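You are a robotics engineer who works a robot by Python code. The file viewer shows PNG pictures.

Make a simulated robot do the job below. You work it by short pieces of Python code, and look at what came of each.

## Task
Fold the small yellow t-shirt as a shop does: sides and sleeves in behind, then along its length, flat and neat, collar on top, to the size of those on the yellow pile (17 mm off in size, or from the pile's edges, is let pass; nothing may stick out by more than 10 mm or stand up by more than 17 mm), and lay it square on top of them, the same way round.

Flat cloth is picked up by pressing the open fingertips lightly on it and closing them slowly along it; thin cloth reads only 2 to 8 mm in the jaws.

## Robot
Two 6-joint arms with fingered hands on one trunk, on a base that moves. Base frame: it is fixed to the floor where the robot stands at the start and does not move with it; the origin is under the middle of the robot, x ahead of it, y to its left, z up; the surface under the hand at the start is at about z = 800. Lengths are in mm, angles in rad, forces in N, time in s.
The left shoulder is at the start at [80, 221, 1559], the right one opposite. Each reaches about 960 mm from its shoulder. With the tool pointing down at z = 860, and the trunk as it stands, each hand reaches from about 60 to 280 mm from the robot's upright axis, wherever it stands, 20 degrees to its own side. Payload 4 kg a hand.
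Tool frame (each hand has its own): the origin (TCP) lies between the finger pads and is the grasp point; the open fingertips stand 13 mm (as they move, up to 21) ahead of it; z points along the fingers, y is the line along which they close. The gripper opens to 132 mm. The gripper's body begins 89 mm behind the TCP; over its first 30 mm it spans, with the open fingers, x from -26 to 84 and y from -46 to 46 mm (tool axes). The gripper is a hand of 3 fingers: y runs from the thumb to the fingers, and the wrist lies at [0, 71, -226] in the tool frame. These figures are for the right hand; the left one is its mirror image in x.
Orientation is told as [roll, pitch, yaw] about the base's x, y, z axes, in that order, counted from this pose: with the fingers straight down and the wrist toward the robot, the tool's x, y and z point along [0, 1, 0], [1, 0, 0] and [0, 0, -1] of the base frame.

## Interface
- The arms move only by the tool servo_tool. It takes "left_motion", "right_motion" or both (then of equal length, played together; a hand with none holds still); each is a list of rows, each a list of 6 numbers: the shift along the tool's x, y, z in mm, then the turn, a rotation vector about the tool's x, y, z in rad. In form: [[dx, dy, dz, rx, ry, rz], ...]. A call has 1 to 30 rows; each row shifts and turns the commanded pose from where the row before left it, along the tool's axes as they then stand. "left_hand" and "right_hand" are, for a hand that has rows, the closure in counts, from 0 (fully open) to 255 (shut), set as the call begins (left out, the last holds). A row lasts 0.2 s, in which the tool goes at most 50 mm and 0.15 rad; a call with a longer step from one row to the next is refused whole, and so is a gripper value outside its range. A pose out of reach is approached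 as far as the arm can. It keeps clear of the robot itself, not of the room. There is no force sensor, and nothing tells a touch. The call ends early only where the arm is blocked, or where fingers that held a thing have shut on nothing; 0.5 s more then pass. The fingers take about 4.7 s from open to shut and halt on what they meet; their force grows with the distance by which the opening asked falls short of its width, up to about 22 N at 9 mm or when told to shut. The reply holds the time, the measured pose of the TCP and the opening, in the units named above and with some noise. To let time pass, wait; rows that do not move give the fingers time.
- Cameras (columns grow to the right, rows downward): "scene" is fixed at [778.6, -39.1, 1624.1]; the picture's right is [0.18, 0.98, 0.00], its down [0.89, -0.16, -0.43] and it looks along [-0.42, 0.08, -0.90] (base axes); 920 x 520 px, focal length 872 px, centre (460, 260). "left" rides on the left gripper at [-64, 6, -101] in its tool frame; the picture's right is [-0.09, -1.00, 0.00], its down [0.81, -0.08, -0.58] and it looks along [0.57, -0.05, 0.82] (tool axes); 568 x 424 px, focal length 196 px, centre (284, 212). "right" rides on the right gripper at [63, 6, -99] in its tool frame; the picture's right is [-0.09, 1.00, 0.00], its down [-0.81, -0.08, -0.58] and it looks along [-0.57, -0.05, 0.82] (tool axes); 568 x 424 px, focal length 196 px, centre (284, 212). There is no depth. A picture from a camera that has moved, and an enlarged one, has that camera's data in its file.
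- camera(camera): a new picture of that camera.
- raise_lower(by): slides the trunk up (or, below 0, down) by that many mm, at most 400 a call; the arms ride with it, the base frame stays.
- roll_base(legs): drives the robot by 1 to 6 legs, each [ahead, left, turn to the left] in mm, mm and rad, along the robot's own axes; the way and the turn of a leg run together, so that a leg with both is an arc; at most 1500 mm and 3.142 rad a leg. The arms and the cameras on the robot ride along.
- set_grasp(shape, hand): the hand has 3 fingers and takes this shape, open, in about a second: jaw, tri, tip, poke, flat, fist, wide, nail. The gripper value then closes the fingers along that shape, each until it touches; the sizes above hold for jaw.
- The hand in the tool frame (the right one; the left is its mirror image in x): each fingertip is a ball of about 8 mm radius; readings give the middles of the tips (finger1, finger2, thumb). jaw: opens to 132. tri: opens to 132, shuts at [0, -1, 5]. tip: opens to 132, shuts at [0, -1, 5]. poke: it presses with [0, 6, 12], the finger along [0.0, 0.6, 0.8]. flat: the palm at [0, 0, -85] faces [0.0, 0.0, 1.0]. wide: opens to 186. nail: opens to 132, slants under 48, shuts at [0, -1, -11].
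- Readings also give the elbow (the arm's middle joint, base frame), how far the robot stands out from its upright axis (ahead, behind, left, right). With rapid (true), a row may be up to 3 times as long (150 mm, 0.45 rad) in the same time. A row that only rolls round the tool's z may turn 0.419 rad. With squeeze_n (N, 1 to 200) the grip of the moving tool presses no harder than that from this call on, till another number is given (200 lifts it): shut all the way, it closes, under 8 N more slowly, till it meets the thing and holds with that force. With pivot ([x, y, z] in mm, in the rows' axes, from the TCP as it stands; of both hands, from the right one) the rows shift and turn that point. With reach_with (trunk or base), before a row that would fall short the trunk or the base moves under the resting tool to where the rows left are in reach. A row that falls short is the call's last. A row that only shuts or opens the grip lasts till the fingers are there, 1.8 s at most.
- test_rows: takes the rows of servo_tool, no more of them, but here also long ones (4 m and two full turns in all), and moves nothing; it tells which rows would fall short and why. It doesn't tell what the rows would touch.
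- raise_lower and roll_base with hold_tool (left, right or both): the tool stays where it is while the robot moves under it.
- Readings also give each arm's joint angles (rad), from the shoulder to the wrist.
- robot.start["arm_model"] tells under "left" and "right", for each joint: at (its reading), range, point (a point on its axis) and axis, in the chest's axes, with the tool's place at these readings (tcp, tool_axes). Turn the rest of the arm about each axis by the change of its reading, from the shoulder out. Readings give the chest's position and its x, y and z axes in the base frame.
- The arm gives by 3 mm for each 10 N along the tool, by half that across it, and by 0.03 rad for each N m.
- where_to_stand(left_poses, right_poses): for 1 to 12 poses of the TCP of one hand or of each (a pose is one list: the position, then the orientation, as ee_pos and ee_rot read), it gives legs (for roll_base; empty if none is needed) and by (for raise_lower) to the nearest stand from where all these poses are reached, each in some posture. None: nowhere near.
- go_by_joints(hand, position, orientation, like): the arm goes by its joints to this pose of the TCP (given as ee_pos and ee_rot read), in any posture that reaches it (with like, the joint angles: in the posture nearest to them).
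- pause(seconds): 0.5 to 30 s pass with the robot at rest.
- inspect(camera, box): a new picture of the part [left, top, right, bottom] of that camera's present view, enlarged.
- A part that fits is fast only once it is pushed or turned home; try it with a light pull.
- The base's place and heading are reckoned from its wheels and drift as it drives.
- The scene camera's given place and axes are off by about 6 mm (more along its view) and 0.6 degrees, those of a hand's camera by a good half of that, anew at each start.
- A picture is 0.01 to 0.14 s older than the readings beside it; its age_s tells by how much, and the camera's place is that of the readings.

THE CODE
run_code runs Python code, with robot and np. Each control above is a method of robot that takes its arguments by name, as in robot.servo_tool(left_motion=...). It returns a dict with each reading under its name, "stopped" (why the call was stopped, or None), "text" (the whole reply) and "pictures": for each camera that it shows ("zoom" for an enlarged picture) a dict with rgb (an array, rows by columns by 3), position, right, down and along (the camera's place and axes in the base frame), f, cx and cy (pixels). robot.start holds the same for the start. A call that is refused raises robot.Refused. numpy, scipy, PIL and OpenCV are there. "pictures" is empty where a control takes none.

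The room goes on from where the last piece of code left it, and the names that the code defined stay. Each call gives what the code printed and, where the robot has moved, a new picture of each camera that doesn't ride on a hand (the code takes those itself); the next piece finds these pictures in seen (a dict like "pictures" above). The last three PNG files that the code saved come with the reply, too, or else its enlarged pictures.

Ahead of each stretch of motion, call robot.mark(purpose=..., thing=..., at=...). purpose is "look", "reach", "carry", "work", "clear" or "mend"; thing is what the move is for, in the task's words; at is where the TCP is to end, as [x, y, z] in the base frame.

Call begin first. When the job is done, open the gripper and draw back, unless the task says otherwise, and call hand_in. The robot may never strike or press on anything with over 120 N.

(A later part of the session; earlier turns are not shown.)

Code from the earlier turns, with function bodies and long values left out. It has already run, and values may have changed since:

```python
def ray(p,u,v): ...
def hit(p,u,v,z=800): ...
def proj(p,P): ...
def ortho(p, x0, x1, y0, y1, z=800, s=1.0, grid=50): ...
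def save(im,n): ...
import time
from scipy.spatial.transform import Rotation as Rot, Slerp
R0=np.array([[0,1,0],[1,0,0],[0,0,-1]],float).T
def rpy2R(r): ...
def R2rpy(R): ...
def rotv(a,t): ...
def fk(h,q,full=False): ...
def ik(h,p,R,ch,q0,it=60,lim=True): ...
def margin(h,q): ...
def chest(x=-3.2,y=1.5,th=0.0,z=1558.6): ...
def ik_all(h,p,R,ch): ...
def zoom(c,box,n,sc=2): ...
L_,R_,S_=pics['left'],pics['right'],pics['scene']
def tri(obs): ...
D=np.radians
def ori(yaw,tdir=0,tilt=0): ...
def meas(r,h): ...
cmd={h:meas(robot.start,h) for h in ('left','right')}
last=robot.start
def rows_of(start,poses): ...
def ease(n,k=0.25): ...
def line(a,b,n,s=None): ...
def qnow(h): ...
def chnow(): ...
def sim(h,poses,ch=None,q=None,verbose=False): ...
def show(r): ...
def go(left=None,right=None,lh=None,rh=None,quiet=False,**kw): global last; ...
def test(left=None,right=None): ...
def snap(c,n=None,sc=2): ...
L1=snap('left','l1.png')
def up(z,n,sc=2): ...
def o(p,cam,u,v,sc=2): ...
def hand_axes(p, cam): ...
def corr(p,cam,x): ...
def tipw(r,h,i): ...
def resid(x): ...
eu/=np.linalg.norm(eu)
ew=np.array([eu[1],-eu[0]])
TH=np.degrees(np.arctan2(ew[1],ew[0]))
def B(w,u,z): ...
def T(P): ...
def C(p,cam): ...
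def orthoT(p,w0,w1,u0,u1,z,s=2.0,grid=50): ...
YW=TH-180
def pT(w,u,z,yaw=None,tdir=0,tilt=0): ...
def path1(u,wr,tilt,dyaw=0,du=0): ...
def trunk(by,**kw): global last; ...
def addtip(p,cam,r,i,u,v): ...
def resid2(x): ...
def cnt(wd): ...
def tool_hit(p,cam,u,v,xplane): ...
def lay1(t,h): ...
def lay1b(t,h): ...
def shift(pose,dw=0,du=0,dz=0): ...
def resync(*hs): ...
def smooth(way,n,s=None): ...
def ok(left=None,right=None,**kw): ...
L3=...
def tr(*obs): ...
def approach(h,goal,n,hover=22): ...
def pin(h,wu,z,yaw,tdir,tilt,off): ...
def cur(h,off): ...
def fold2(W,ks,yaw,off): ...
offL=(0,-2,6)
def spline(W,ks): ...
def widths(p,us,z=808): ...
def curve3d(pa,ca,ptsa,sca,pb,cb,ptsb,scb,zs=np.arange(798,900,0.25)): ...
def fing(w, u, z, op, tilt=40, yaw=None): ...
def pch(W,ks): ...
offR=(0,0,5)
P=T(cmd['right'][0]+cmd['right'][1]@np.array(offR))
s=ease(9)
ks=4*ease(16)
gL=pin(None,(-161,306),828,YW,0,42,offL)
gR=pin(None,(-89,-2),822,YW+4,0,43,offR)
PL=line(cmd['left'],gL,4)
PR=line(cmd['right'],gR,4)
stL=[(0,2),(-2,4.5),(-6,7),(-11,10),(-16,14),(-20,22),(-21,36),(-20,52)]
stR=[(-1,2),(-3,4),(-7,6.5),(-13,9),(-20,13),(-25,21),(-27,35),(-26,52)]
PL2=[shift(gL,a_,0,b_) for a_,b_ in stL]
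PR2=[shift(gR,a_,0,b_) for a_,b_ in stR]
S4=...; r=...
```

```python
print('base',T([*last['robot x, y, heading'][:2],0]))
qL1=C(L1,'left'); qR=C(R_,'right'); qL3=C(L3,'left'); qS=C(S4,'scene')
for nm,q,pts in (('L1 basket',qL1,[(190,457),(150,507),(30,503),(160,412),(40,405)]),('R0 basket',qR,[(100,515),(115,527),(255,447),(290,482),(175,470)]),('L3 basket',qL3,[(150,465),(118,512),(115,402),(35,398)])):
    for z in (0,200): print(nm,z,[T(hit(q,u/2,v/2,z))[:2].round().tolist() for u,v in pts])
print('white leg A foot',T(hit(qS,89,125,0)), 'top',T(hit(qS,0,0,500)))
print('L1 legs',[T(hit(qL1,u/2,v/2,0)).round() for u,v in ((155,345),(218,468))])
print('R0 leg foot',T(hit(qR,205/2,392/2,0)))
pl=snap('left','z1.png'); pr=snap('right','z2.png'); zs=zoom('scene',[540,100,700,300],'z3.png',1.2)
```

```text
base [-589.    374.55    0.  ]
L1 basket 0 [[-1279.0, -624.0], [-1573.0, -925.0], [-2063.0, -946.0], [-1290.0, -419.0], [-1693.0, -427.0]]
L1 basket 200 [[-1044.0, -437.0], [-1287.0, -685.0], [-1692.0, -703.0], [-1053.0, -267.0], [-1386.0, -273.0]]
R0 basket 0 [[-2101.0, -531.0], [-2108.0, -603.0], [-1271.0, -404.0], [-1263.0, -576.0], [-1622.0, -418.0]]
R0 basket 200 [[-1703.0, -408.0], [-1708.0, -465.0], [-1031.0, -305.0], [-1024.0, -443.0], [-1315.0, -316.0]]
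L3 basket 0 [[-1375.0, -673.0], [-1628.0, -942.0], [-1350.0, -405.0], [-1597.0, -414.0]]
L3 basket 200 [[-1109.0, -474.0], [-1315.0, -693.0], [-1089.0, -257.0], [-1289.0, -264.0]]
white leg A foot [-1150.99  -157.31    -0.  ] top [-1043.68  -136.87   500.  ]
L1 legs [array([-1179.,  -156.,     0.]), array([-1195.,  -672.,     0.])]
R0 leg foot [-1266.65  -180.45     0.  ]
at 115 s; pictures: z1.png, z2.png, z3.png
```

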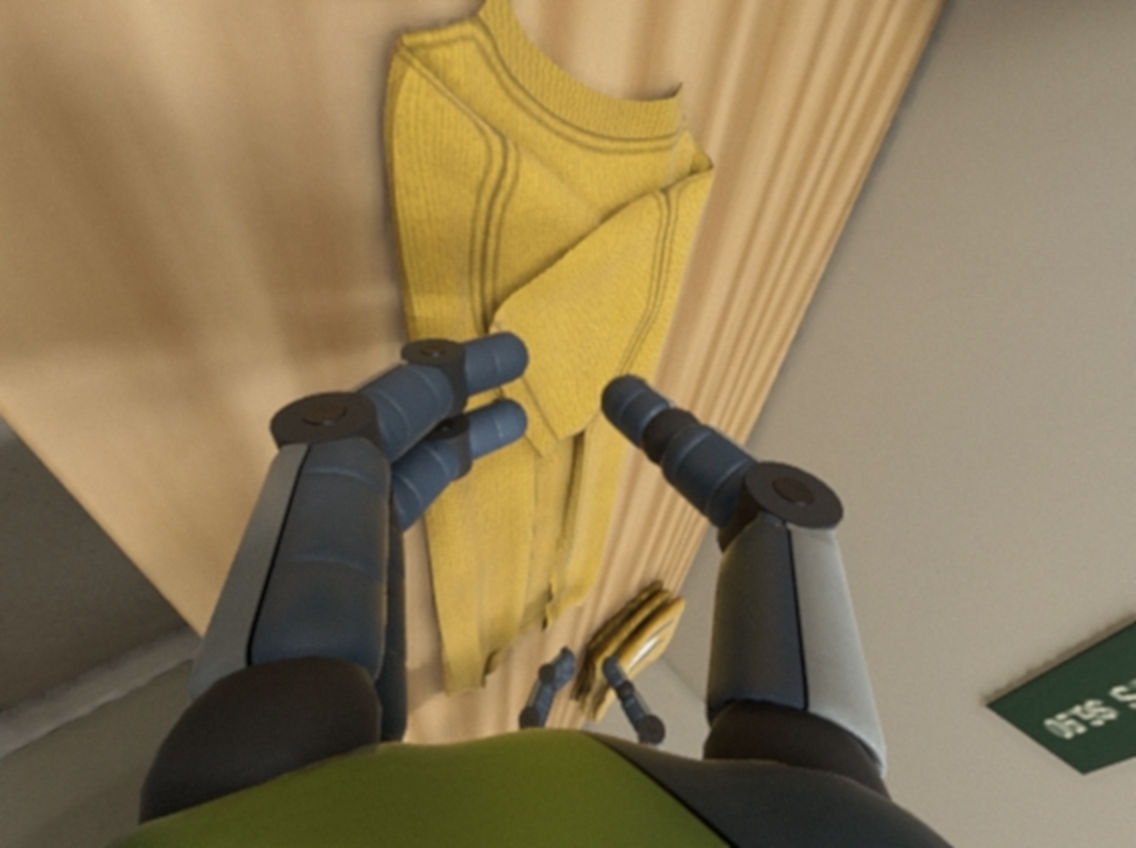

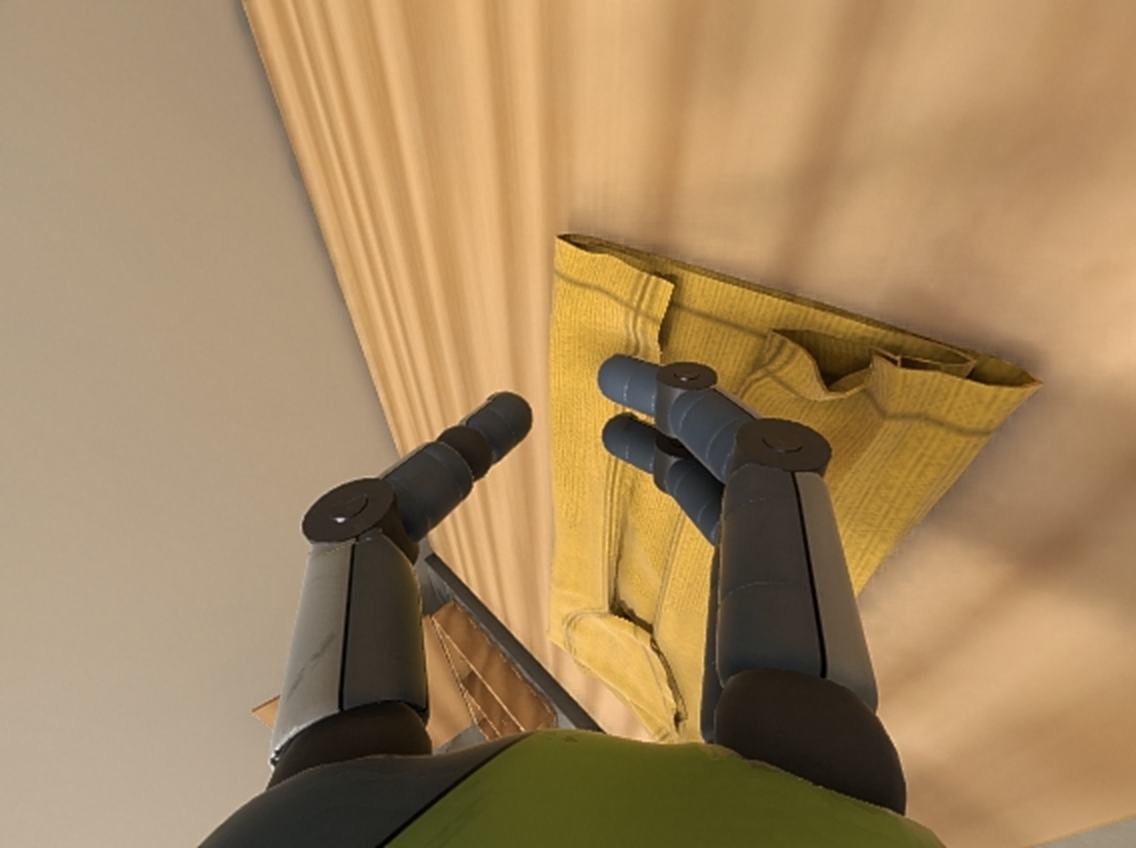

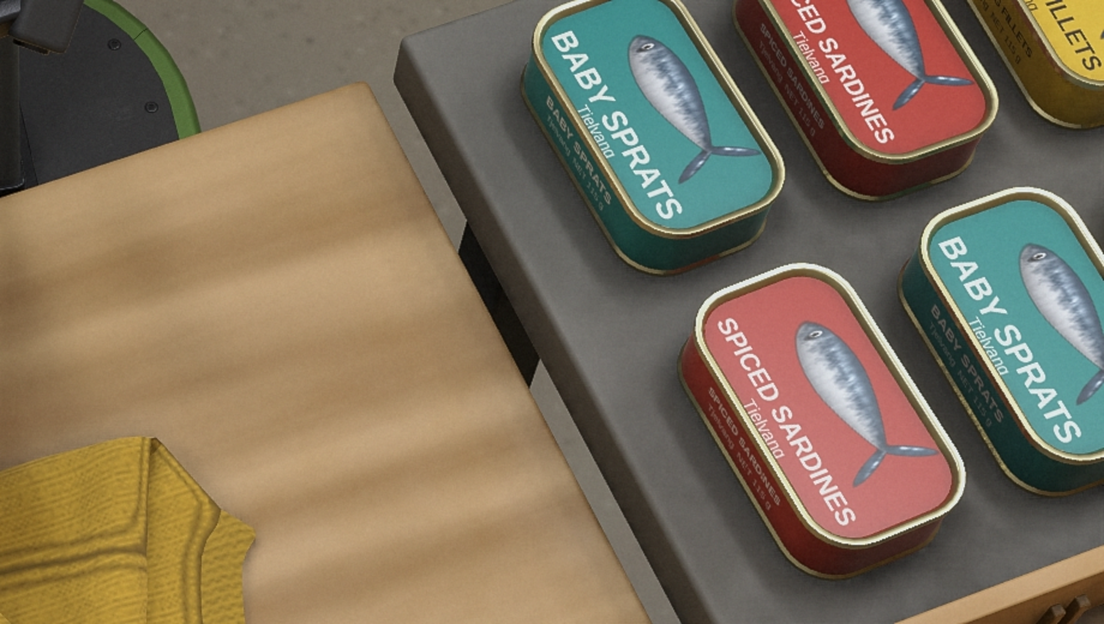

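```python
def chT(w,u,hd,zc):
    p=B(w,u,0); return chest(p[0],p[1],D(hd+TH),zc)
def caps(h,q,ch):
    c,Rc=ch; p,R,pts,axs=fk(h,q,True); p=c+Rc@p; R=Rc@R; pts=c+pts@Rc.T; axs=axs@Rc.T
    sx=1 if h=='right' else -1
    tl=lambda x,y,z: p+R@np.array([sx*x,y,z])
    return [(pts[1],pts[2],60),(pts[2],pts[4],46),(pts[4]-axs[4]*12,pts[4]+axs[4]*12,56),(pts[4],tl(0,0,-141),42),(tl(0,0,-141),tl(0,0,-110),42),
            (tl(-40,-12,-135),tl(-40,12,-135),20),(tl(68,6,-104),tl(30,20,-150),20),(tl(0,25,-75),tl(0,25,-20),26),(tl(0,-30,-75),tl(0,-30,-20),16)]
def segd(a,b,c,d):
    u=b-a;v=d-c;w=a-c;A=u@u;Bb=u@v;Cc=v@v;Dd=u@w;E=v@w;den=A*Cc-Bb*Bb
    s=np.clip((Bb*E-Cc*Dd)/den,0,1) if den>1e-9 else 0
    t=np.clip((Bb*s+E)/Cc,0,1); s=np.clip((Bb*t-Dd)/A,0,1)
    return np.linalg.norm(w+s*u-t*v)
def clear(qL,qR,ch):
    a=caps('left',qL,ch); b_=caps('right',qR,ch); best=(1e9,)
    for i,(p1,p2,r1) in enumerate(a):
        for j,(p3,p4,r2) in enumerate(b_):
            d=segd(p1,p2,p3,p4)-r1-r2
            if d<best[0]: best=(d,i,j)
    return best
def oriT(yaw,tilt=0,splay=0):
    """yaw in table frame; tilt: fingers toward -u; splay: fingers toward +w"""
    R=rotv([0,0,1],D(yaw+TH))@R0
    R=rotv(np.r_[-eu,0],D(splay))@R
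    return rotv(np.r_[-ew,0],D(tilt))@R
print((oriT(90,30,0)[:,2][:2]@eu),(oriT(90,0,30)[:,2][:2]@ew))
def ik0(h,p,R,ch,yaw):
    j7=-np.sign(yaw)*1.6 if h=='right' else -np.sign(yaw)*-1.6
    best=None
    for j7 in (-1.8,1.8,0):
        q,e=ik(h,p,R,ch,np.array([0,0.3,1.2,0,-1.3,j7]),it=40)
        if e<1e-3: return q
    return None
def evalpair(PL,PR,ch):
    qL=ik0('left',*PL[0],ch,0); qR=ik0('right',*PR[0],ch,0)
    if qL is None or qR is None: return None
    cl=[];mg=9;el=9
    for a_,b_ in zip(PL,PR):
        qL,e1=ik('left',*a_,ch,qL,it=30); qR,e2=ik('right',*b_,ch,qR,it=30)
        if max(e1,e2)>2e-3: return None
        cl.append(clear(qL,qR,ch)[0]); mg=min(mg,margin('left',qL).min(),margin('right',qR).min())
    return min(cl),mg,np.round(cl).astype(int).tolist()
def step3(side,yaw,splay,tend):
    w0,w1={'near':(-196,-169),'far':(-74,-47)}[side]; sp=splay if side=='near' else -splay
    return [(B(w0+(w1-w0)*t,u,z),oriT(yaw,tend*k,sp)) for t,u,z,k in ((0,-18,816,0),(0.25,60,960,0),(0.5,180,1020,0.2),(0.75,300,950,0.6),(1,385,835,1))]
res=[]; t0=time.time()
import itertools
for leftside in ('near','far'):
  rs='far' if leftside=='near' else 'near'
  for yl,yr in ((90,-90),(110,-110),(70,-70),(110,-70),(70,-110),(90,90)):
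    for bu,hd in ((374,-10),(300,-10),(220,0),(220,-20),(220,20),(300,-35),(300,15)):
      for zc in (1400,):
        ch=chT(-585,bu,hd,zc)
        e=evalpair(step3(leftside,yl,10,30),step3(rs,yr,10,30),ch)
        if e: res.append((round(e[0]),round(float(e[1]),2),leftside,yl,yr,bu,hd,zc,e[2]))
res.sort(reverse=True)
for x in res[:25]: print(x)
print(time.time()-t0)
```

```text
-0.49999999999999994 0.5
(-11, 0.19, 'far', 110, -110, 300, -10, 1400, [32, 32, 32, 27, -11])
(-34, 0.08, 'far', 90, -90, 220, 0, 1400, [23, 23, 23, 7, -34])
(-39, 0.15, 'far', 110, -110, 220, 0, 1400, [32, 32, 32, 5, -39])
(-42, 0.05, 'near', 70, -110, 300, -10, 1400, [-29, -42, -9, 26, 26])
(-42, -0.0, 'far', 90, -90, 300, -35, 1400, [23, 23, 23, 3, -42])
(-48, 0.18, 'far', 110, -110, 300, -35, 1400, [32, 32, 32, 1, -48])
(-59, 0.16, 'far', 110, -110, 220, -20, 1400, [32, 32, 32, -13, -59])
2.721417188644409
at 115 s; pictures: none, as the robot has not moved
```

```python
def step3b(side,yaw0,yaw1,sp0,sp1,t0_,t1):
    w0,w1={'near':(-196,-169),'far':(-74,-47)}[side]; sg=1 if side=='near' else -1
    return [(B(w0+(w1-w0)*t,u,z),oriT(yaw0+(yaw1-yaw0)*t,t0_+(t1-t0_)*k,sg*(sp0+(sp1-sp0)*t))) for t,u,z,k in ((0,-18,816,0),(0.5,180,1020,0.3),(0.75,300,950,0.65),(1,385,835,1))]
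def score3(leftside,x):
    yl,yr,sl,sr,tl,tr_,bw,bu,hd,zc=x
    rs='far' if leftside=='near' else 'near'
    ch=chT(bw,bu,hd,zc)
    e=evalpair(step3b(leftside,yl,yl,sl,sl,0,tl),step3b(rs,yr,yr,sr,sr,0,tr_),ch)
    if e is None: return -999,None
    return min(e[0],40)+min(0,(e[1]-0.12))*300,e
rng=np.random.default_rng(1); t0=time.time(); res=[]
while time.time()-t0<100:
    side=rng.choice(['near','far'])
    x=[rng.choice([1,1,1,-1])*rng.uniform(70,115),rng.choice([-1,-1,-1,1])*rng.uniform(70,115),rng.uniform(0,14),rng.uniform(0,14),rng.uniform(20,40),rng.uniform(20,40),rng.uniform(-620,-540),rng.uniform(190,400),rng.uniform(-45,25),rng.uniform(1280,1480)]
    sc,e=score3(side,x)
    if e: res.append((round(sc),side,np.round(x).astype(int).tolist(),round(float(e[1]),2),e[2]))
res.sort(reverse=True); print(len(res))
for x in res[:25]: print(x)
```

```text
181
(23, np.str_('far'), [96, -99, 9, 13, 36, 21, -541, 386, -36, 1479], 0.24, [29, 31, 34, 23])
(13, np.str_('far'), [92, -105, 7, 3, 39, 21, -569, 284, -12, 1468], 0.21, [13, 17, 24, 21])
(4, np.str_('far'), [107, -113, 7, 6, 31, 27, -615, 309, -18, 1381], 0.12, [23, 24, 24, 4])
(3, np.str_('far'), [102, -99, 12, 13, 35, 30, -594, 381, -27, 1415], 0.09, [34, 35, 36, 10])
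(2, np.str_('far'), [102, -101, 8, 11, 39, 21, -583, 266, -17, 1459], 0.23, [24, 26, 31, 2])
(0, np.str_('far'), [98, -113, 3, 12, 35, 23, -600, 241, -9, 1349], 0.13, [21, 24, 28, 0])
(0, np.str_('far'), [93, -107, 12, 8, 21, 22, -589, 342, -26, 1438], 0.22, [32, 32, 32, 0])
(-1, np.str_('far'), [110, -91, 9, 5, 26, 22, -547, 258, -9, 1442], 0.11, [14, 14, 15, 0])
(-1, np.str_('far'), [96, -109, 2, 11, 35, 23, -616, 310, -30, 1364], 0.15, [13, 16, 20, -1])
(-3, np.str_('far'), [114, -109, 14, 9, 35, 22, -587, 355, -27, 1365], 0.05, [38, 41, 45, 17])
(-3, np.str_('far'), [83, -96, 1, 4, 29, 21, -610, 382, -38, 1475], 0.14, [-3, -2, 0, 3])
(-6, np.str_('near'), [98, -93, 11, 1, 29, 25, -608, 190, 15, 1464], 0.16, [-6, 5, 5, 6])
(-7, np.str_('far'), [112, -111, 2, 8, 35, 25, -561, 316, -29, 1409], 0.13, [13, 15, 18, -7])
(-7, np.str_('far'), [104, -103, 12, 9, 37, 28, -585, 390, -41, 1441], 0.17, [32, 34, 35, -7])
(-8, np.str_('far'), [80, -109, 7, 0, 34, 28, -568, 311, -18, 1439], 0.11, [14, 16, 19, -5])
(-10, np.str_('far'), [98, -112, 6, 8, 23, 25, -585, 378, -39, 1379], 0.11, [21, 20, 20, -7])
(-11, np.str_('near'), [90, -109, 11, 1, 24, 30, -568, 224, -10, 1392], 0.1, [-4, 0, 0, 1])
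(-14, np.str_('far'), [105, -96, 2, 1, 35, 29, -572, 202, 0, 1433], 0.11, [-2, -1, 0, -12])
(-15, np.str_('far'), [106, -105, 7, 13, 37, 30, -576, 292, -14, 1470], 0.33, [25, 26, 28, -15])
(-15, np.str_('far'), [90, -84, 7, 4, 34, 24, -543, 208, 3, 1445], 0.09, [9, 9, 9, -6])
(-16, np.str_('near'), [95, -111, 6, 2, 30, 27, -574, 239, 5, 1442], 0.2, [-16, 1, 2, 3])
(-16, np.str_('far'), [107, -84, 8, 2, 32, 23, -564, 233, -14, 1461], 0.09, [8, 8, 9, -6])
(-17, np.str_('far'), [103, -82, 4, 7, 39, 26, -610, 257, -23, 1458], 0.1, [3, 4, 6, -12])
(-21, np.str_('far'), [83, -85, 0, 6, 33, 27, -615, 316, -27, 1460], 0.07, [-5, -6, -6, -5])
(-22, np.str_('far'), [91, -101, 5, 13, 37, 26, -617, 351, -28, 1346], 0.0, [18, 19, 22, 13])
at 115 s; pictures: none, as the robot has not moved
```

```python
def s3(side,yaw,sp0,sp1,t1):
    w0,w1={'near':(-197,-171),'far':(-73,-47)}[side]; sg=1 if side=='near' else -1
    return [(B(w0+(w1-w0)*t,u,z),oriT(yaw,t1*k,sg*(sp0+(sp1-sp0)*min(1,2*t)))) for t,u,z,k in ((0,-18,816,0),(0.5,180,1020,0.3),(0.75,300,950,0.65),(1,390,838,1))]
def s4a(side,yaw,sp):
    w0={'near':-184,'far':-58}[side]; sg=1 if side=='near' else -1
    return [(B(w0,190,816),oriT(yaw,0,sg*sp)),(B(w0,190,1070),oriT(yaw,0,sg*sp))]
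def obj3(x,full=False):
    bw,bu,hd,zc,yl,yr,tl,tr_=x; ch=chT(bw,bu,hd,zc)
    e=evalpair(s3('far',yl,7,10,tl),s3('near',yr,7,10,tr_),ch); e2=evalpair(s4a('far',yl,7),s4a('near',yr,7),ch)
    if e is None or e2 is None: return -999
    if full: return e,e2
    return min(e[0],e2[0],30)+min(0,min(e[1],e2[1])-0.2)*200+0.25*min(tr_,35)+0.1*min(tl,42)-0.05*abs(yl-93)-0.05*abs(yr+93)-0.08*max(0,bw+580)
def climb(f,x,sd,lo,hi,T_=40):
    x=np.array(x,float); b_=f(x); t0=time.time()
    while time.time()-t0<T_:
        y=np.clip(x+np.array(sd)*rng.normal(size=len(x))*rng.choice([0.3,1]),lo,hi); v=f(y)
        if v>b_: x,b_=y,v
    return x,b_
x3,v=climb(obj3,[-565,330,-22,1460,100,-103,38,21],[10,25,5,20,5,5,3,3],[-620,190,-50,1280,80,-115,20,15],[-545,420,20,1560,115,-80,44,40],50)
print(x3,v,obj3(x3,True))
def s4b(side,yaw,sp,t0_,t1):
    w0={'near':8,'far':134}[side]; sg=1 if side=='near' else -1
    return [(B(w0,u,z),oriT(yaw,t0_+(t1-t0_)*k,sg*sp)) for u,z,k in ((-420,1090,0),(-310,980,0.5),(-195,882,1))]
def obj4(x,full=False):
    bw,bu,hd,zc,yl,yr,tl0,tl,tr0,tr_=x; ch=chT(bw,bu,hd,zc)
    e=evalpair(s4b('far',yl,8,tl0,tl),s4b('near',yr,8,tr0,tr_),ch)
    if e is None: return -999
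    if full: return e
    return min(e[0],30)+min(0,e[1]-0.2)*200+0.25*min(tr_,35)+0.1*min(tl,42)-0.05*abs(yl-93)-0.05*abs(yr+93)-0.15*(bw+580)-0.15*(220-bu)
best=None
for k in range(400):
    x=[rng.uniform(-580,-480),rng.uniform(170,220),rng.uniform(-60,-25),rng.uniform(1250,1450),rng.uniform(85,115),rng.uniform(-115,-85),rng.uniform(30,55),rng.uniform(30,45),rng.uniform(15,45),rng.uniform(15,40)]
    v=obj4(x)
    if best is None or v>best[1]: best=(x,v)
x4,v=climb(obj4,best[0],[10,10,4,20,5,5,4,3,4,3],[-620,170,-70,1200,80,-115,0,20,0,15],[-470,300,0,1560,115,-80,60,45,50,42],40)
print(x4,v,obj4(x4,True))
```

```text
[-594.35  332.7   -18.16 1442.77  108.45 -115.     42.66   22.01] 34.703922238781345 ((np.float64(26.87312508750439), np.float64(0.31239289010134413), [27, 43, 50, 27]), (np.float64(28.61074876235398), np.float64(0.20069437602115636), [29, 29]))
[-562.12  246.44  -51.12 1272.1    99.98 -114.54   51.65   41.69   45.33   40.4 ] 42.77812932095188 (np.float64(31.751084284736365), np.float64(0.20687633268612457), [36, 34, 32])
at 115 s; pictures: none, as the robot has not moved
```

```python
for zc in (1409,1443): print(zc,obj3([-592,333,-18,zc,105,-112,42,22],True))
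def emulate(PL,PR,ch):
    """map poses for a planned chest onto the present chest"""
    c0,R0_=chnow(); c,Rc=ch
    M=R0_@Rc.T
    f=lambda P:[(c0+M@(p-c),M@R) for p,R in P]
    return f(PL),f(PR)
# left hand: long roll from its present yaw (-180) through 0 to +105, tilted forward on the way
def leftroll(a,goal,yaw1,n,tilt0=42,lift=60):
    out=[]
    for t in ease(n,0.12):
        yaw=-180+(yaw1+180)*t; tilt=tilt0*np.interp(t,[0,0.25,0.7,1],[1,0.9,0.7,0])
        R=ori(yaw+TH,TH,tilt); Rg=goal[1]@ori(yaw1+TH).T
        R=Rot.from_rotvec(Rot.from_matrix(Rg).as_rotvec()*t**3).as_matrix()@R
        out.append((a[0]+(goal[0]-a[0])*t**2+np.array([0,0,lift*np.sin(np.pi*t)]),R))
    return out
ch=chT(-592,333,-18,1443)
c0,R0_=chnow(); M=ch[1]@R0_.T
aL=(ch[0]+M@(cmd['left'][0]-c0),M@cmd['left'][1]); aR=(ch[0]+M@(cmd['right'][0]-c0),M@cmd['right'][1])
print(T(aL[0]),T(aR[0]))
P=leftroll(aL,(B(-73,60,930),oriT(105,0,-7)),105,40)
q=qnow('left')
for i,(p,R) in enumerate(P):
    q,e=ik('left',p,R,ch,q)
    if i%4==3: print(i,T(p).round(),q,round(e,4))
```

```text
1409 ((np.float64(24.27194052099935), np.float64(0.21081045442476376), [24, 39, 46, 35]), (np.float64(26.025410024805538), np.float64(0.0864364395365802), [26, 26]))
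1443 ((np.float64(24.270890594646986), np.float64(0.2461519483723461), [24, 39, 46, 29]), (np.float64(26.026021414038624), np.float64(0.17435778387271772), [26, 26]))
[-198.69  209.31  917.42] [-173.35 -105.1   911.96]
3 [-198.  209.  928.] [-1.12 -0.14  1.79 -1.4  -1.63 -1.46] 0.0
7 [-195.  205.  948.] [-1.07 -0.03  1.8  -1.29 -1.95 -1.14] 0.0
11 [-189.  198.  964.] [-1.    0.07  1.81 -1.09 -2.03 -0.76] 0.2508
15 [-180.  187.  976.] [-0.91  0.16  1.86 -0.74 -2.03 -0.25] 0.5252
19 [-167.  172.  981.] [-0.78  0.21  1.89 -0.25 -2.03  0.4 ] 0.5429
23 [-152.  153.  978.] [-0.68  0.23  1.84  0.15 -2.03  0.99] 0.2377
27 [-133.  131.  970.] [-0.6   0.23  1.79  0.37 -1.91  1.44] 0.0
31 [-111.  105.  956.] [-0.51  0.29  1.66  0.52 -1.61  1.89] 0.0
35 [-87.  76. 939.] [-0.48  0.38  1.47  0.49 -1.35  2.37] 0.0
39 [-73.  60. 930.] [-0.48  0.46  1.32  0.42 -1.25  2.65] 0.0
at 115 s; pictures: none, as the robot has not moved
```

```python
def leg_to(w,u,hd):
    x,y,th=last['robot x, y, heading']; p=B(w,u,0)[:2]-[x,y]; dth=D(hd+TH)-th
    m=th+dth/2; k=1 if abs(dth)<1e-6 else (dth/2)/np.sin(dth/2)
    return [float(k*(p[0]*np.cos(m)+p[1]*np.sin(m))),float(k*(-p[0]*np.sin(m)+p[1]*np.cos(m))),float(dth)]
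def base(legs,**kw):
    global last
    r=robot.roll_base(legs=legs,**kw); last=r
    if kw.get('hold_tool')!='both': resync('left','right')
    show(r); print('base in T',T([*r['robot x, y, heading'][:2],0])[:2],np.degrees(r['robot x, y, heading'][2])-TH); return r
robot.mark(purpose='reach',thing='yellow t-shirt, hem corners',at=[float(v) for v in B(-73,-20,816)])
r=trunk(34)
lg=leg_to(-592,333,-18); print(lg)
r=base([lg])
print(T(cmd['left'][0]),T(cmd['right'][0]))
S5=snap('scene'); L5=snap('left','z1.png'); R5=snap('right','z2.png')
save(orthoT(C(S5,'scene'),-260,40,-70,430,806,s=2.4),'o1.png')
```

```text
left pos [404.7   4.6 917.3] err [-0.37 -0.71  0.18] rot err [-0.005, 0.008, -0.002] w 22.0 q [-1.11 -0.27  1.85 -1.41 -1.29 -1.63]
right pos [ 526.6 -285.6  910.9] err [-0.03  0.17 -0.76] rot err [0.001, 0.003, 0.002] w 23.0 q [ 0.41 -0.3   1.85  1.39 -0.64  1.66]
t 115.7 stopped None chest [1.0, -0.5, 1443.2] base [-3.2, 1.5, 0.001]
[7.192700031927975, -41.062369368310655, -0.13714220666600946]
left pos [405.9 -89.4 917.9] err [0. 0. 0.] rot err [0.0, 0.0, 0.0] w 22.0 q [-1.11 -0.27  1.86 -1.41 -1.29 -1.63]
right pos [ 488.2 -393.8  912.1] err [0. 0. 0.] rot err [0.0, 0.0, 0.0] w 23.0 q [ 0.41 -0.3   1.85  1.4  -0.64  1.65]
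t 117.5 stopped None chest [4.9, -41.2, 1442.8] base [4.9, -40.0, -0.134]
base in T [-588.37  332.27] -17.87726059919287
[-202.46  212.64  917.9 ] [-175.36 -101.52  912.1 ]
at 118 s; pictures: scene, z1.png, z2.png, o1.png
```

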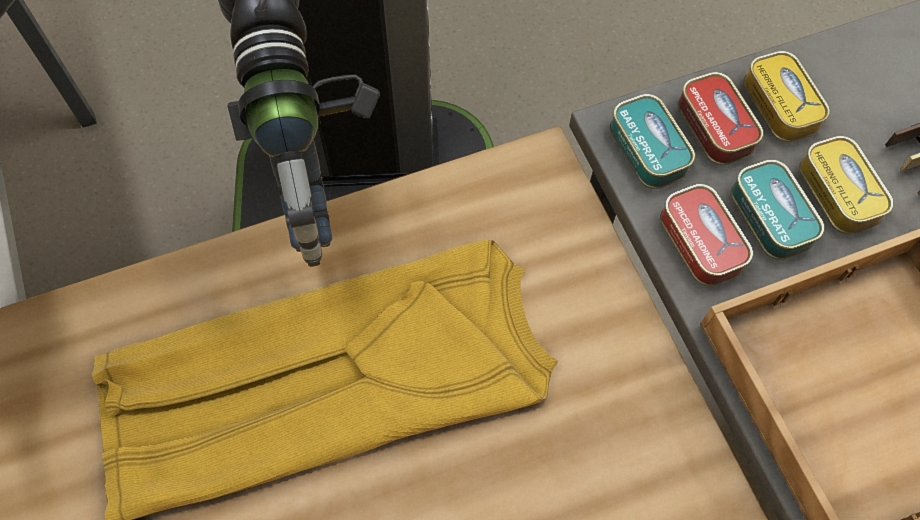

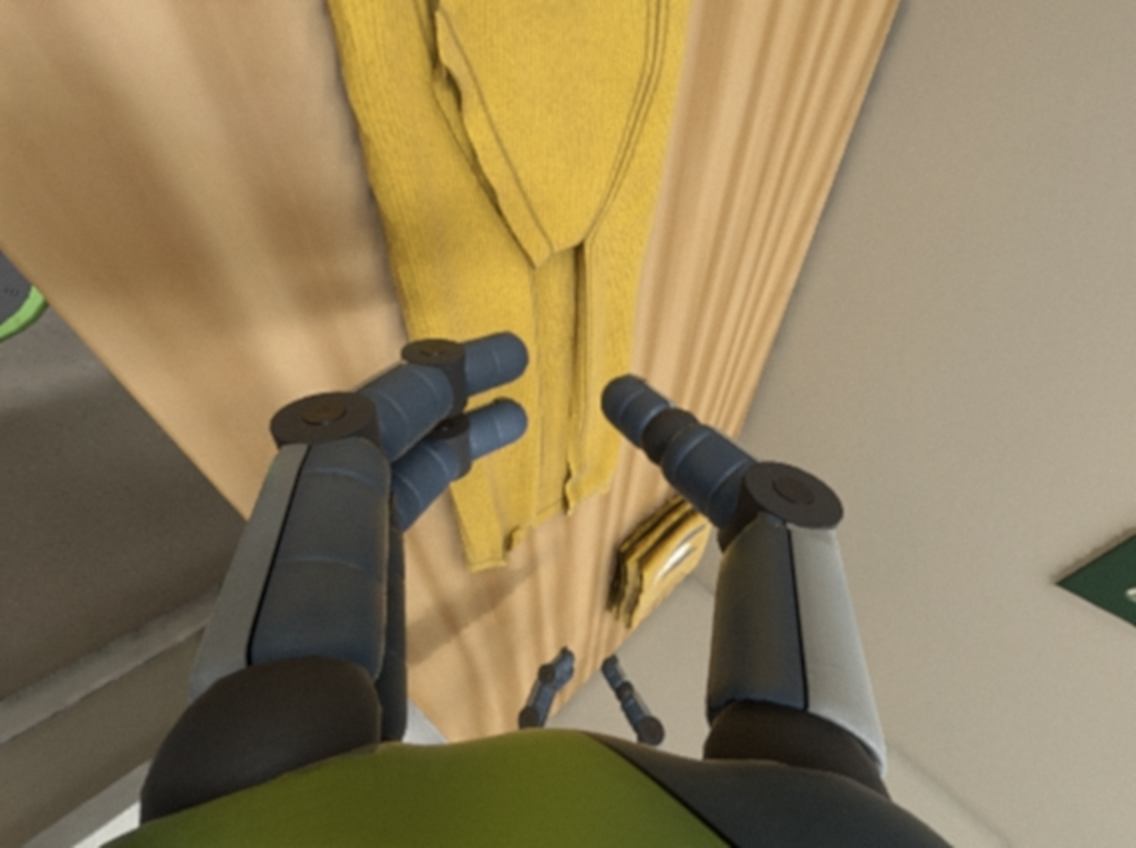

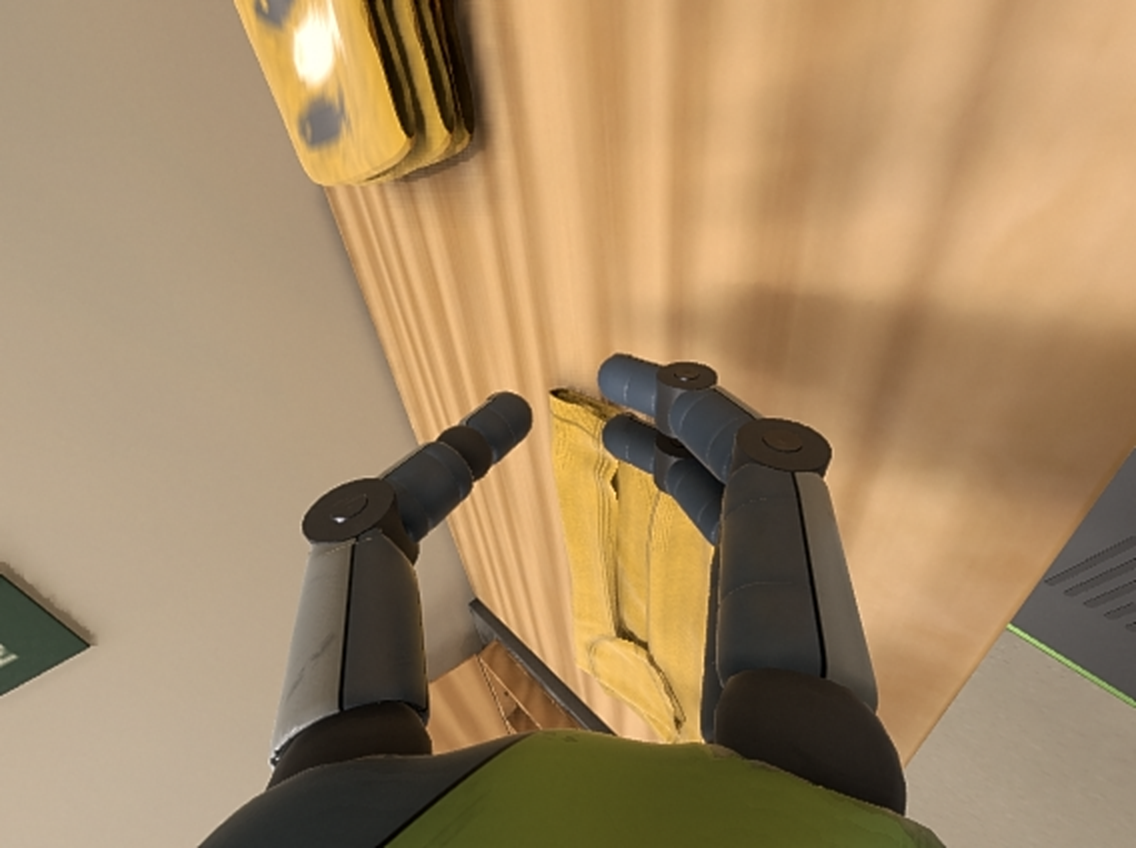

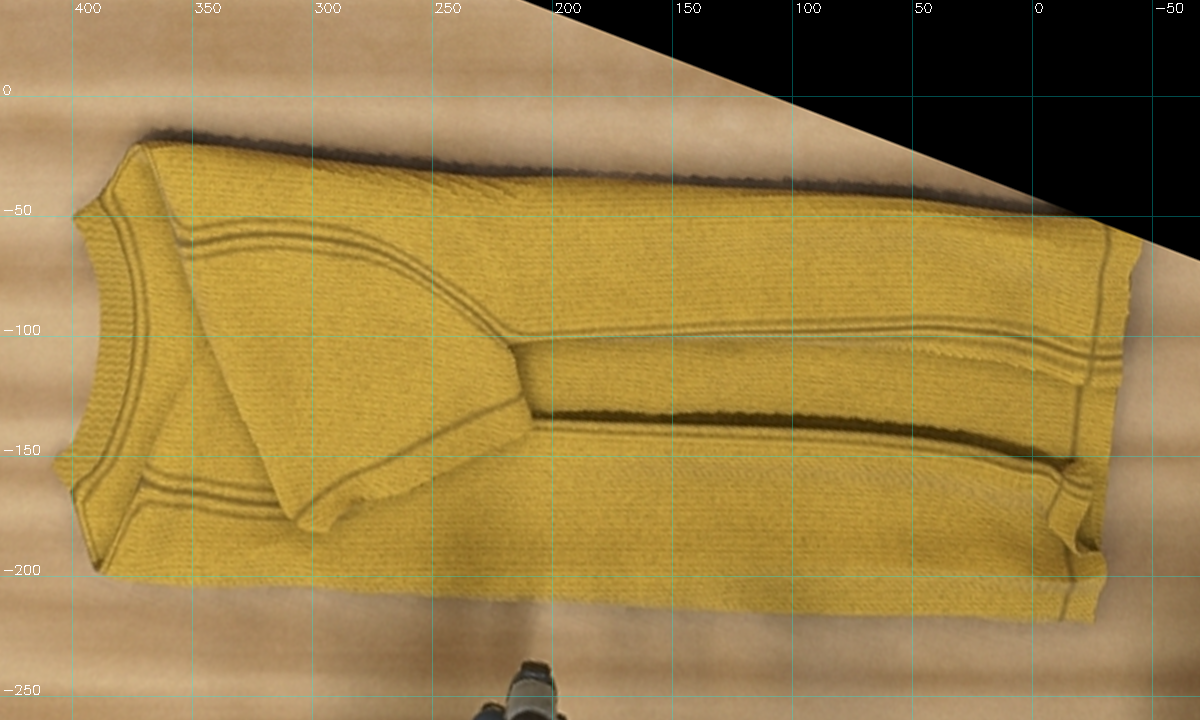

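```python
Zs5=zoom('scene',[320,270,440,400],'z1.png',1.3); Zl5=zoom('left',[215,60,335,160],'z2.png')
print('hem far corner R5',T(hit(C(R5,'right'),550/2,392/2,808)),'before',T(hit(C(pr,'right'),556/2,236/2,808)))
print('under corner L5',T(hit(C(L5,'left'),537/2,266/2,815)),'before',T(hit(C(pl,'left'),541/2,457/2,815)))
print('pit2 L5',T(hit(C(L5,'left'),583/2,243/2,812)),'before',T(hit(C(pl,'left'),584/2,432/2,812)))
def jpath(h,goal,qg,n,blend=0.7,s=None,lift=0):
    ch=chnow(); q0=qnow(h); a=cmd[h]; s=ease(n,0.12) if s is None else s; out=[]
    def F(q): p,R=fk(h,q); return ch[0]+ch[1]@p,ch[1]@R
    e0=F(q0); e1=F(qg)
    d0=Rot.from_matrix(a[1]@e0[1].T).as_rotvec(); d1=Rot.from_matrix(goal[1]@e1[1].T).as_rotvec()
    for t in s:
        p,R=F(q0+(qg-q0)*t); p=p+(a[0]-e0[0])*(1-t)+(goal[0]-e1[0])*t
        pl_=a[0]+(goal[0]-a[0])*t
        out.append((p*(1-blend)+pl_*blend+[0,0,lift*np.sin(np.pi*t)],Rot.from_rotvec(d0*(1-t)+d1*t).as_matrix()@R))
    return out
hL=(B(-74,-5,885),oriT(103,0,-7)); hR=(B(-197,-12,885),oriT(-110,0,7))
ch=chnow()
qgL=ik0('left',*hL,ch,0); qgR=ik0('right',*hR,ch,0); print(qgL,qgR,qnow('left'),qnow('right'),clear(qgL,qgR,ch))
n=40
PL=jpath('left',hL,qgL,n,0.3,lift=40); PR=jpath('right',hR,qgR,n,0.8,s=ease(n)**2,lift=20)
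qL,qR=qnow('left'),qnow('right')
for i in range(n):
    qL,e1=ik('left',*PL[i],ch,qL); qR,e2=ik('right',*PR[i],ch,qR)
    if i%3==0 or i==n-1: print(i,T(PL[i][0]).round(),qL,round(e1,3),T(PR[i][0]).round(),round(e2,3),np.round(clear(qL,qR,ch)))
m=np.array(rows_of(cmd['left'],PL)); print(np.linalg.norm(m[:,3:],axis=1).max())
```

```text
hem far corner R5 [-45.83 -35.93 808.  ] before [-47.44 -39.88 808.  ]
under corner L5 [-133.41  213.03  815.  ] before [-135.09  210.36  815.  ]
pit2 L5 [-96.4  217.37 812.  ] before [-95.17 211.35 812.  ]
[-0.56  0.64  0.88  0.45 -1.    2.56] [ 0.17 -0.    1.8   0.76 -1.74  1.55] [-1.11 -0.27  1.86 -1.41 -1.29 -1.63] [ 0.41 -0.3   1.85  1.4  -0.64  1.65] (np.float64(23.181289325179087), 5, 6)
0 [-203.  209.  917.] [-1.1  -0.26  1.87 -1.39 -1.28 -1.62] 0.0 [-175. -102.  912.] 0.0 [124.   2.   1.]
3 [-203.  182.  910.] [-1.06 -0.24  1.86 -1.29 -1.27 -1.44] 0.0 [-175. -101.  912.] 0.0 [124.   2.   1.]
6 [-199.  139.  909.] [-0.99 -0.19  1.85 -1.12 -1.25 -1.14] 0.0 [-175. -100.  913.] 0.0 [127.   2.   1.]
9 [-189.  100.  917.] [-0.94 -0.13  1.81 -0.95 -1.25 -0.82] 0.0 [-175.  -98.  913.] 0.0 [127.   7.   5.]
12 [-170.   69.  929.] [-0.9  -0.07  1.76 -0.8  -1.26 -0.47] 0.0 [-175.  -93.  915.] 0.0 [101.   7.   5.]
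15 [-144.   49.  941.] [-0.87 -0.01  1.7  -0.65 -1.27 -0.11] 0.0 [-175.  -87.  917.] 0.0 [87.  7.  8.]
18 [-115.   38.  946.] [-0.84  0.07  1.63 -0.5  -1.27  0.27] 0.0 [-176.  -78.  919.] 0.0 [75.  7.  8.]
21 [-87.  36. 944.] [-0.81  0.15  1.54 -0.36 -1.27  0.66] 0.0 [-177.  -68.  920.] 0.0 [42.  6.  4.]
24 [-66.  38. 932.] [-0.78  0.24  1.45 -0.22 -1.25  1.05] 0.0 [-179.  -57.  920.] 0.0 [15.  6.  8.]
27 [-54.  40. 915.] [-0.74  0.33  1.35 -0.07 -1.22  1.43] 0.0 [-182.  -45.  915.] 0.0 [20.  3.  8.]
30 [-53.  36. 897.] [-0.69  0.42  1.23  0.07 -1.17  1.8 ] 0.0 [-187.  -32.  907.] 0.0 [12.  4.  8.]
33 [-61.  24. 884.] [-0.63  0.52  1.09  0.23 -1.1   2.15] 0.0 [-191.  -22.  897.] 0.0 [19.  5.  4.]
36 [-70.   6. 882.] [-0.58  0.6   0.95  0.38 -1.03  2.44] 0.0 [-195.  -16.  889.] 0.0 [14.  5.  6.]
39 [-74.  -5. 885.] [-0.56  0.64  0.88  0.45 -1.    2.56] 0.0 [-197.  -12.  885.] 0.0 [23.  5.  6.]
0.1616329534353719
at 118 s; pictures: z1.png, z2.png
```

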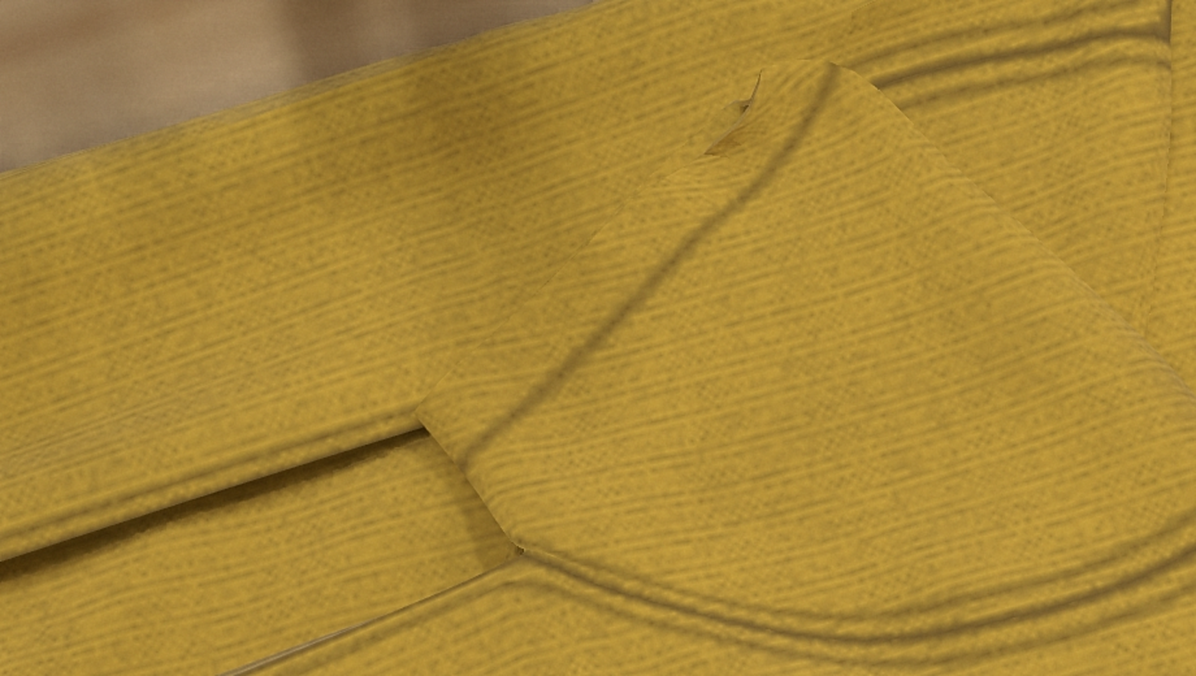

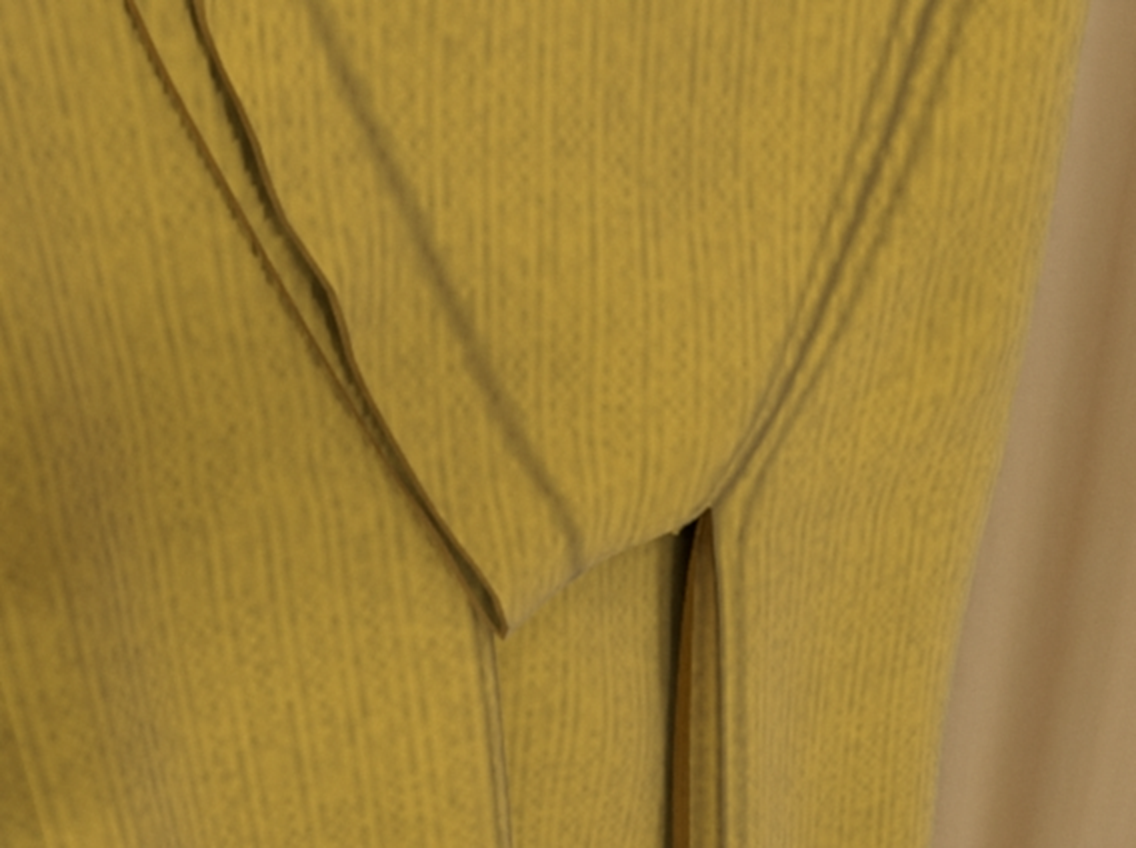

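```python
n=44; s=ease(n,0.1)
PL=jpath('left',hL,qgL,n,0.5,s=s,lift=45); PL=[shift(p,12*np.sin(np.pi*t**2),45*np.sin(np.pi*t**1.6),0) for p,t in zip(PL,s)]
PR=jpath('right',hR,qgR,n,0.9,s=s**1.5,lift=15); PR=[shift(p,-15*np.sin(np.pi*t**2),-25*np.sin(np.pi*t**2),0) for p,t in zip(PR,s)]
def check(PL,PR,verbose=False):
    ch=chnow(); qL,qR=qnow('left'),qnow('right'); cl=[];mg=[];bad=[];st=0
    for i in range(len(PL)):
        a_,e1=ik('left',*PL[i],ch,qL); b_,e2=ik('right',*PR[i],ch,qR); st=max(st,np.abs(a_-qL).max(),np.abs(b_-qR).max()); qL,qR=a_,b_
        cl.append(round(clear(qL,qR,ch)[0])); mg.append(min(margin('left',qL).min(),margin('right',qR).min()))
        if max(e1,e2)>2e-3: bad.append(i)
    print('clear',cl if verbose else min(cl),'margin',round(min(mg),2),'step',round(st,2),'bad',bad)
check(PL,PR,True)
print(np.linalg.norm(np.array(rows_of(cmd['left'],PL))[:,3:],axis=1).max())
print(robot.test_rows(left_motion=rows_of(cmd['left'],PL[1::2]),right_motion=rows_of(cmd['right'],PR[1::2]))['text'])
```

```text
clear [124, 126, 127, 130, 134, 138, 143, 147, 151, 156, 154, 149, 144, 141, 140, 141, 140, 138, 137, 137, 138, 128, 120, 113, 105, 97, 90, 87, 87, 90, 92, 82, 73, 66, 62, 58, 49, 45, 42, 33, 25, 22, 22, 23] margin 0.26 step 0.12 bad []
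0.14424797639604306
every row is in reach
left fingertips at the last pose, as now bent (base frame): [[573.0, -259.0, 878.0], [552.0, -269.0, 882.0], [578.0, -300.0, 880.0]]
right fingertips at the last pose, as now bent (base frame): [[461.0, -331.0, 881.0], [437.0, -327.0, 878.0], [455.0, -290.0, 882.0]]
at 118 s; pictures: scene
```

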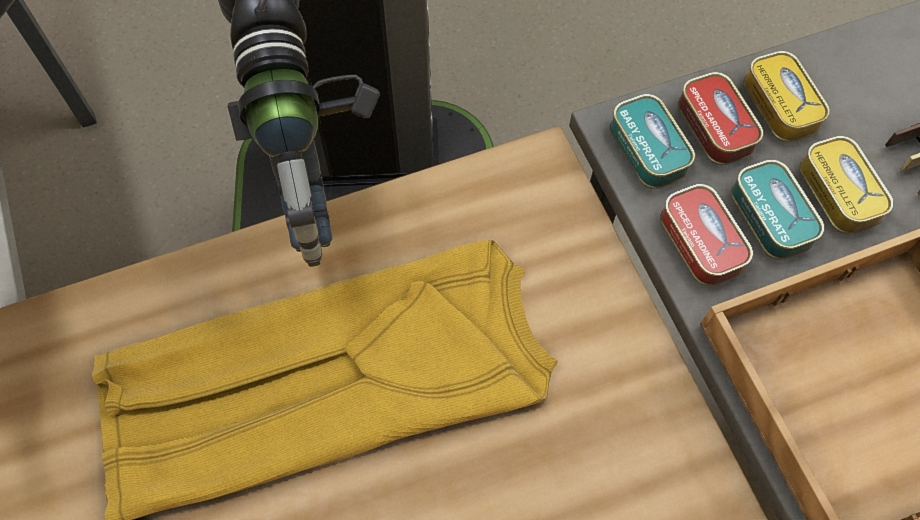

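```python
full_L=PL[7::9]+s3('far',103,7,10,42); full_R=PR[7::9]+s3('near',-110,7,10,22)
print('fold path:',robot.test_rows(left_motion=rows_of(cmd['left'],full_L),right_motion=rows_of(cmd['right'],full_R))['text'][:300])
print('too close on purpose:',robot.test_rows(left_motion=rows_of(cmd['left'],PL[7::9]+[shift(hL,-50)]),right_motion=rows_of(cmd['right'],PR[7::9]+[hR]))['text'][:300])
r=go(PL[:22],PR[:22],lh=cnt(48),rh=cnt(48),quiet=True)
r=go(PL[22:],PR[22:])
L6=snap('left','z1.png'); R6=snap('right','z2.png')
```

```text
fold path: left hand would fall short: row 6 (row 6: the arm is stretched; short by 5.0 mm and 0.0 rad; another posture of the arm reaches the last pose; with reach_with the robot looks for a place from which the rows are in reach)
left fingertips at the last pose, as now bent (base frame): [[532.0, 124.0, 818
too close on purpose: every row is in reach
left fingertips at the last pose, as now bent (base frame): [[524.0, -268.0, 878.0], [503.0, -278.0, 882.0], [529.0, -309.0, 880.0]]
right fingertips at the last pose, as now bent (base frame): [[461.0, -331.0, 881.0], [437.0, -327.0, 878.0], [455.0, -290.0, 882.0]]
left pos [ 571.6 -281.7  884.9] err [ 0.73 -0.85 -0.1 ] rot err [0.002, -0.004, -0.005] w 46.8 q [-0.56  0.63  0.91  0.45 -1.    2.56]
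right pos [ 451.5 -310.4  884.5] err [ 0.45 -0.88 -0.5 ] rot err [0.001, 0.003, -0.0] w 48.4 q [ 0.17 -0.02  1.81  0.76 -1.74  1.55]
t 127.3 stopped None chest [7.2, -43.3, 1442.8] base [4.9, -39.9, -0.134]
at 127 s; pictures: scene, z1.png, z2.png
```

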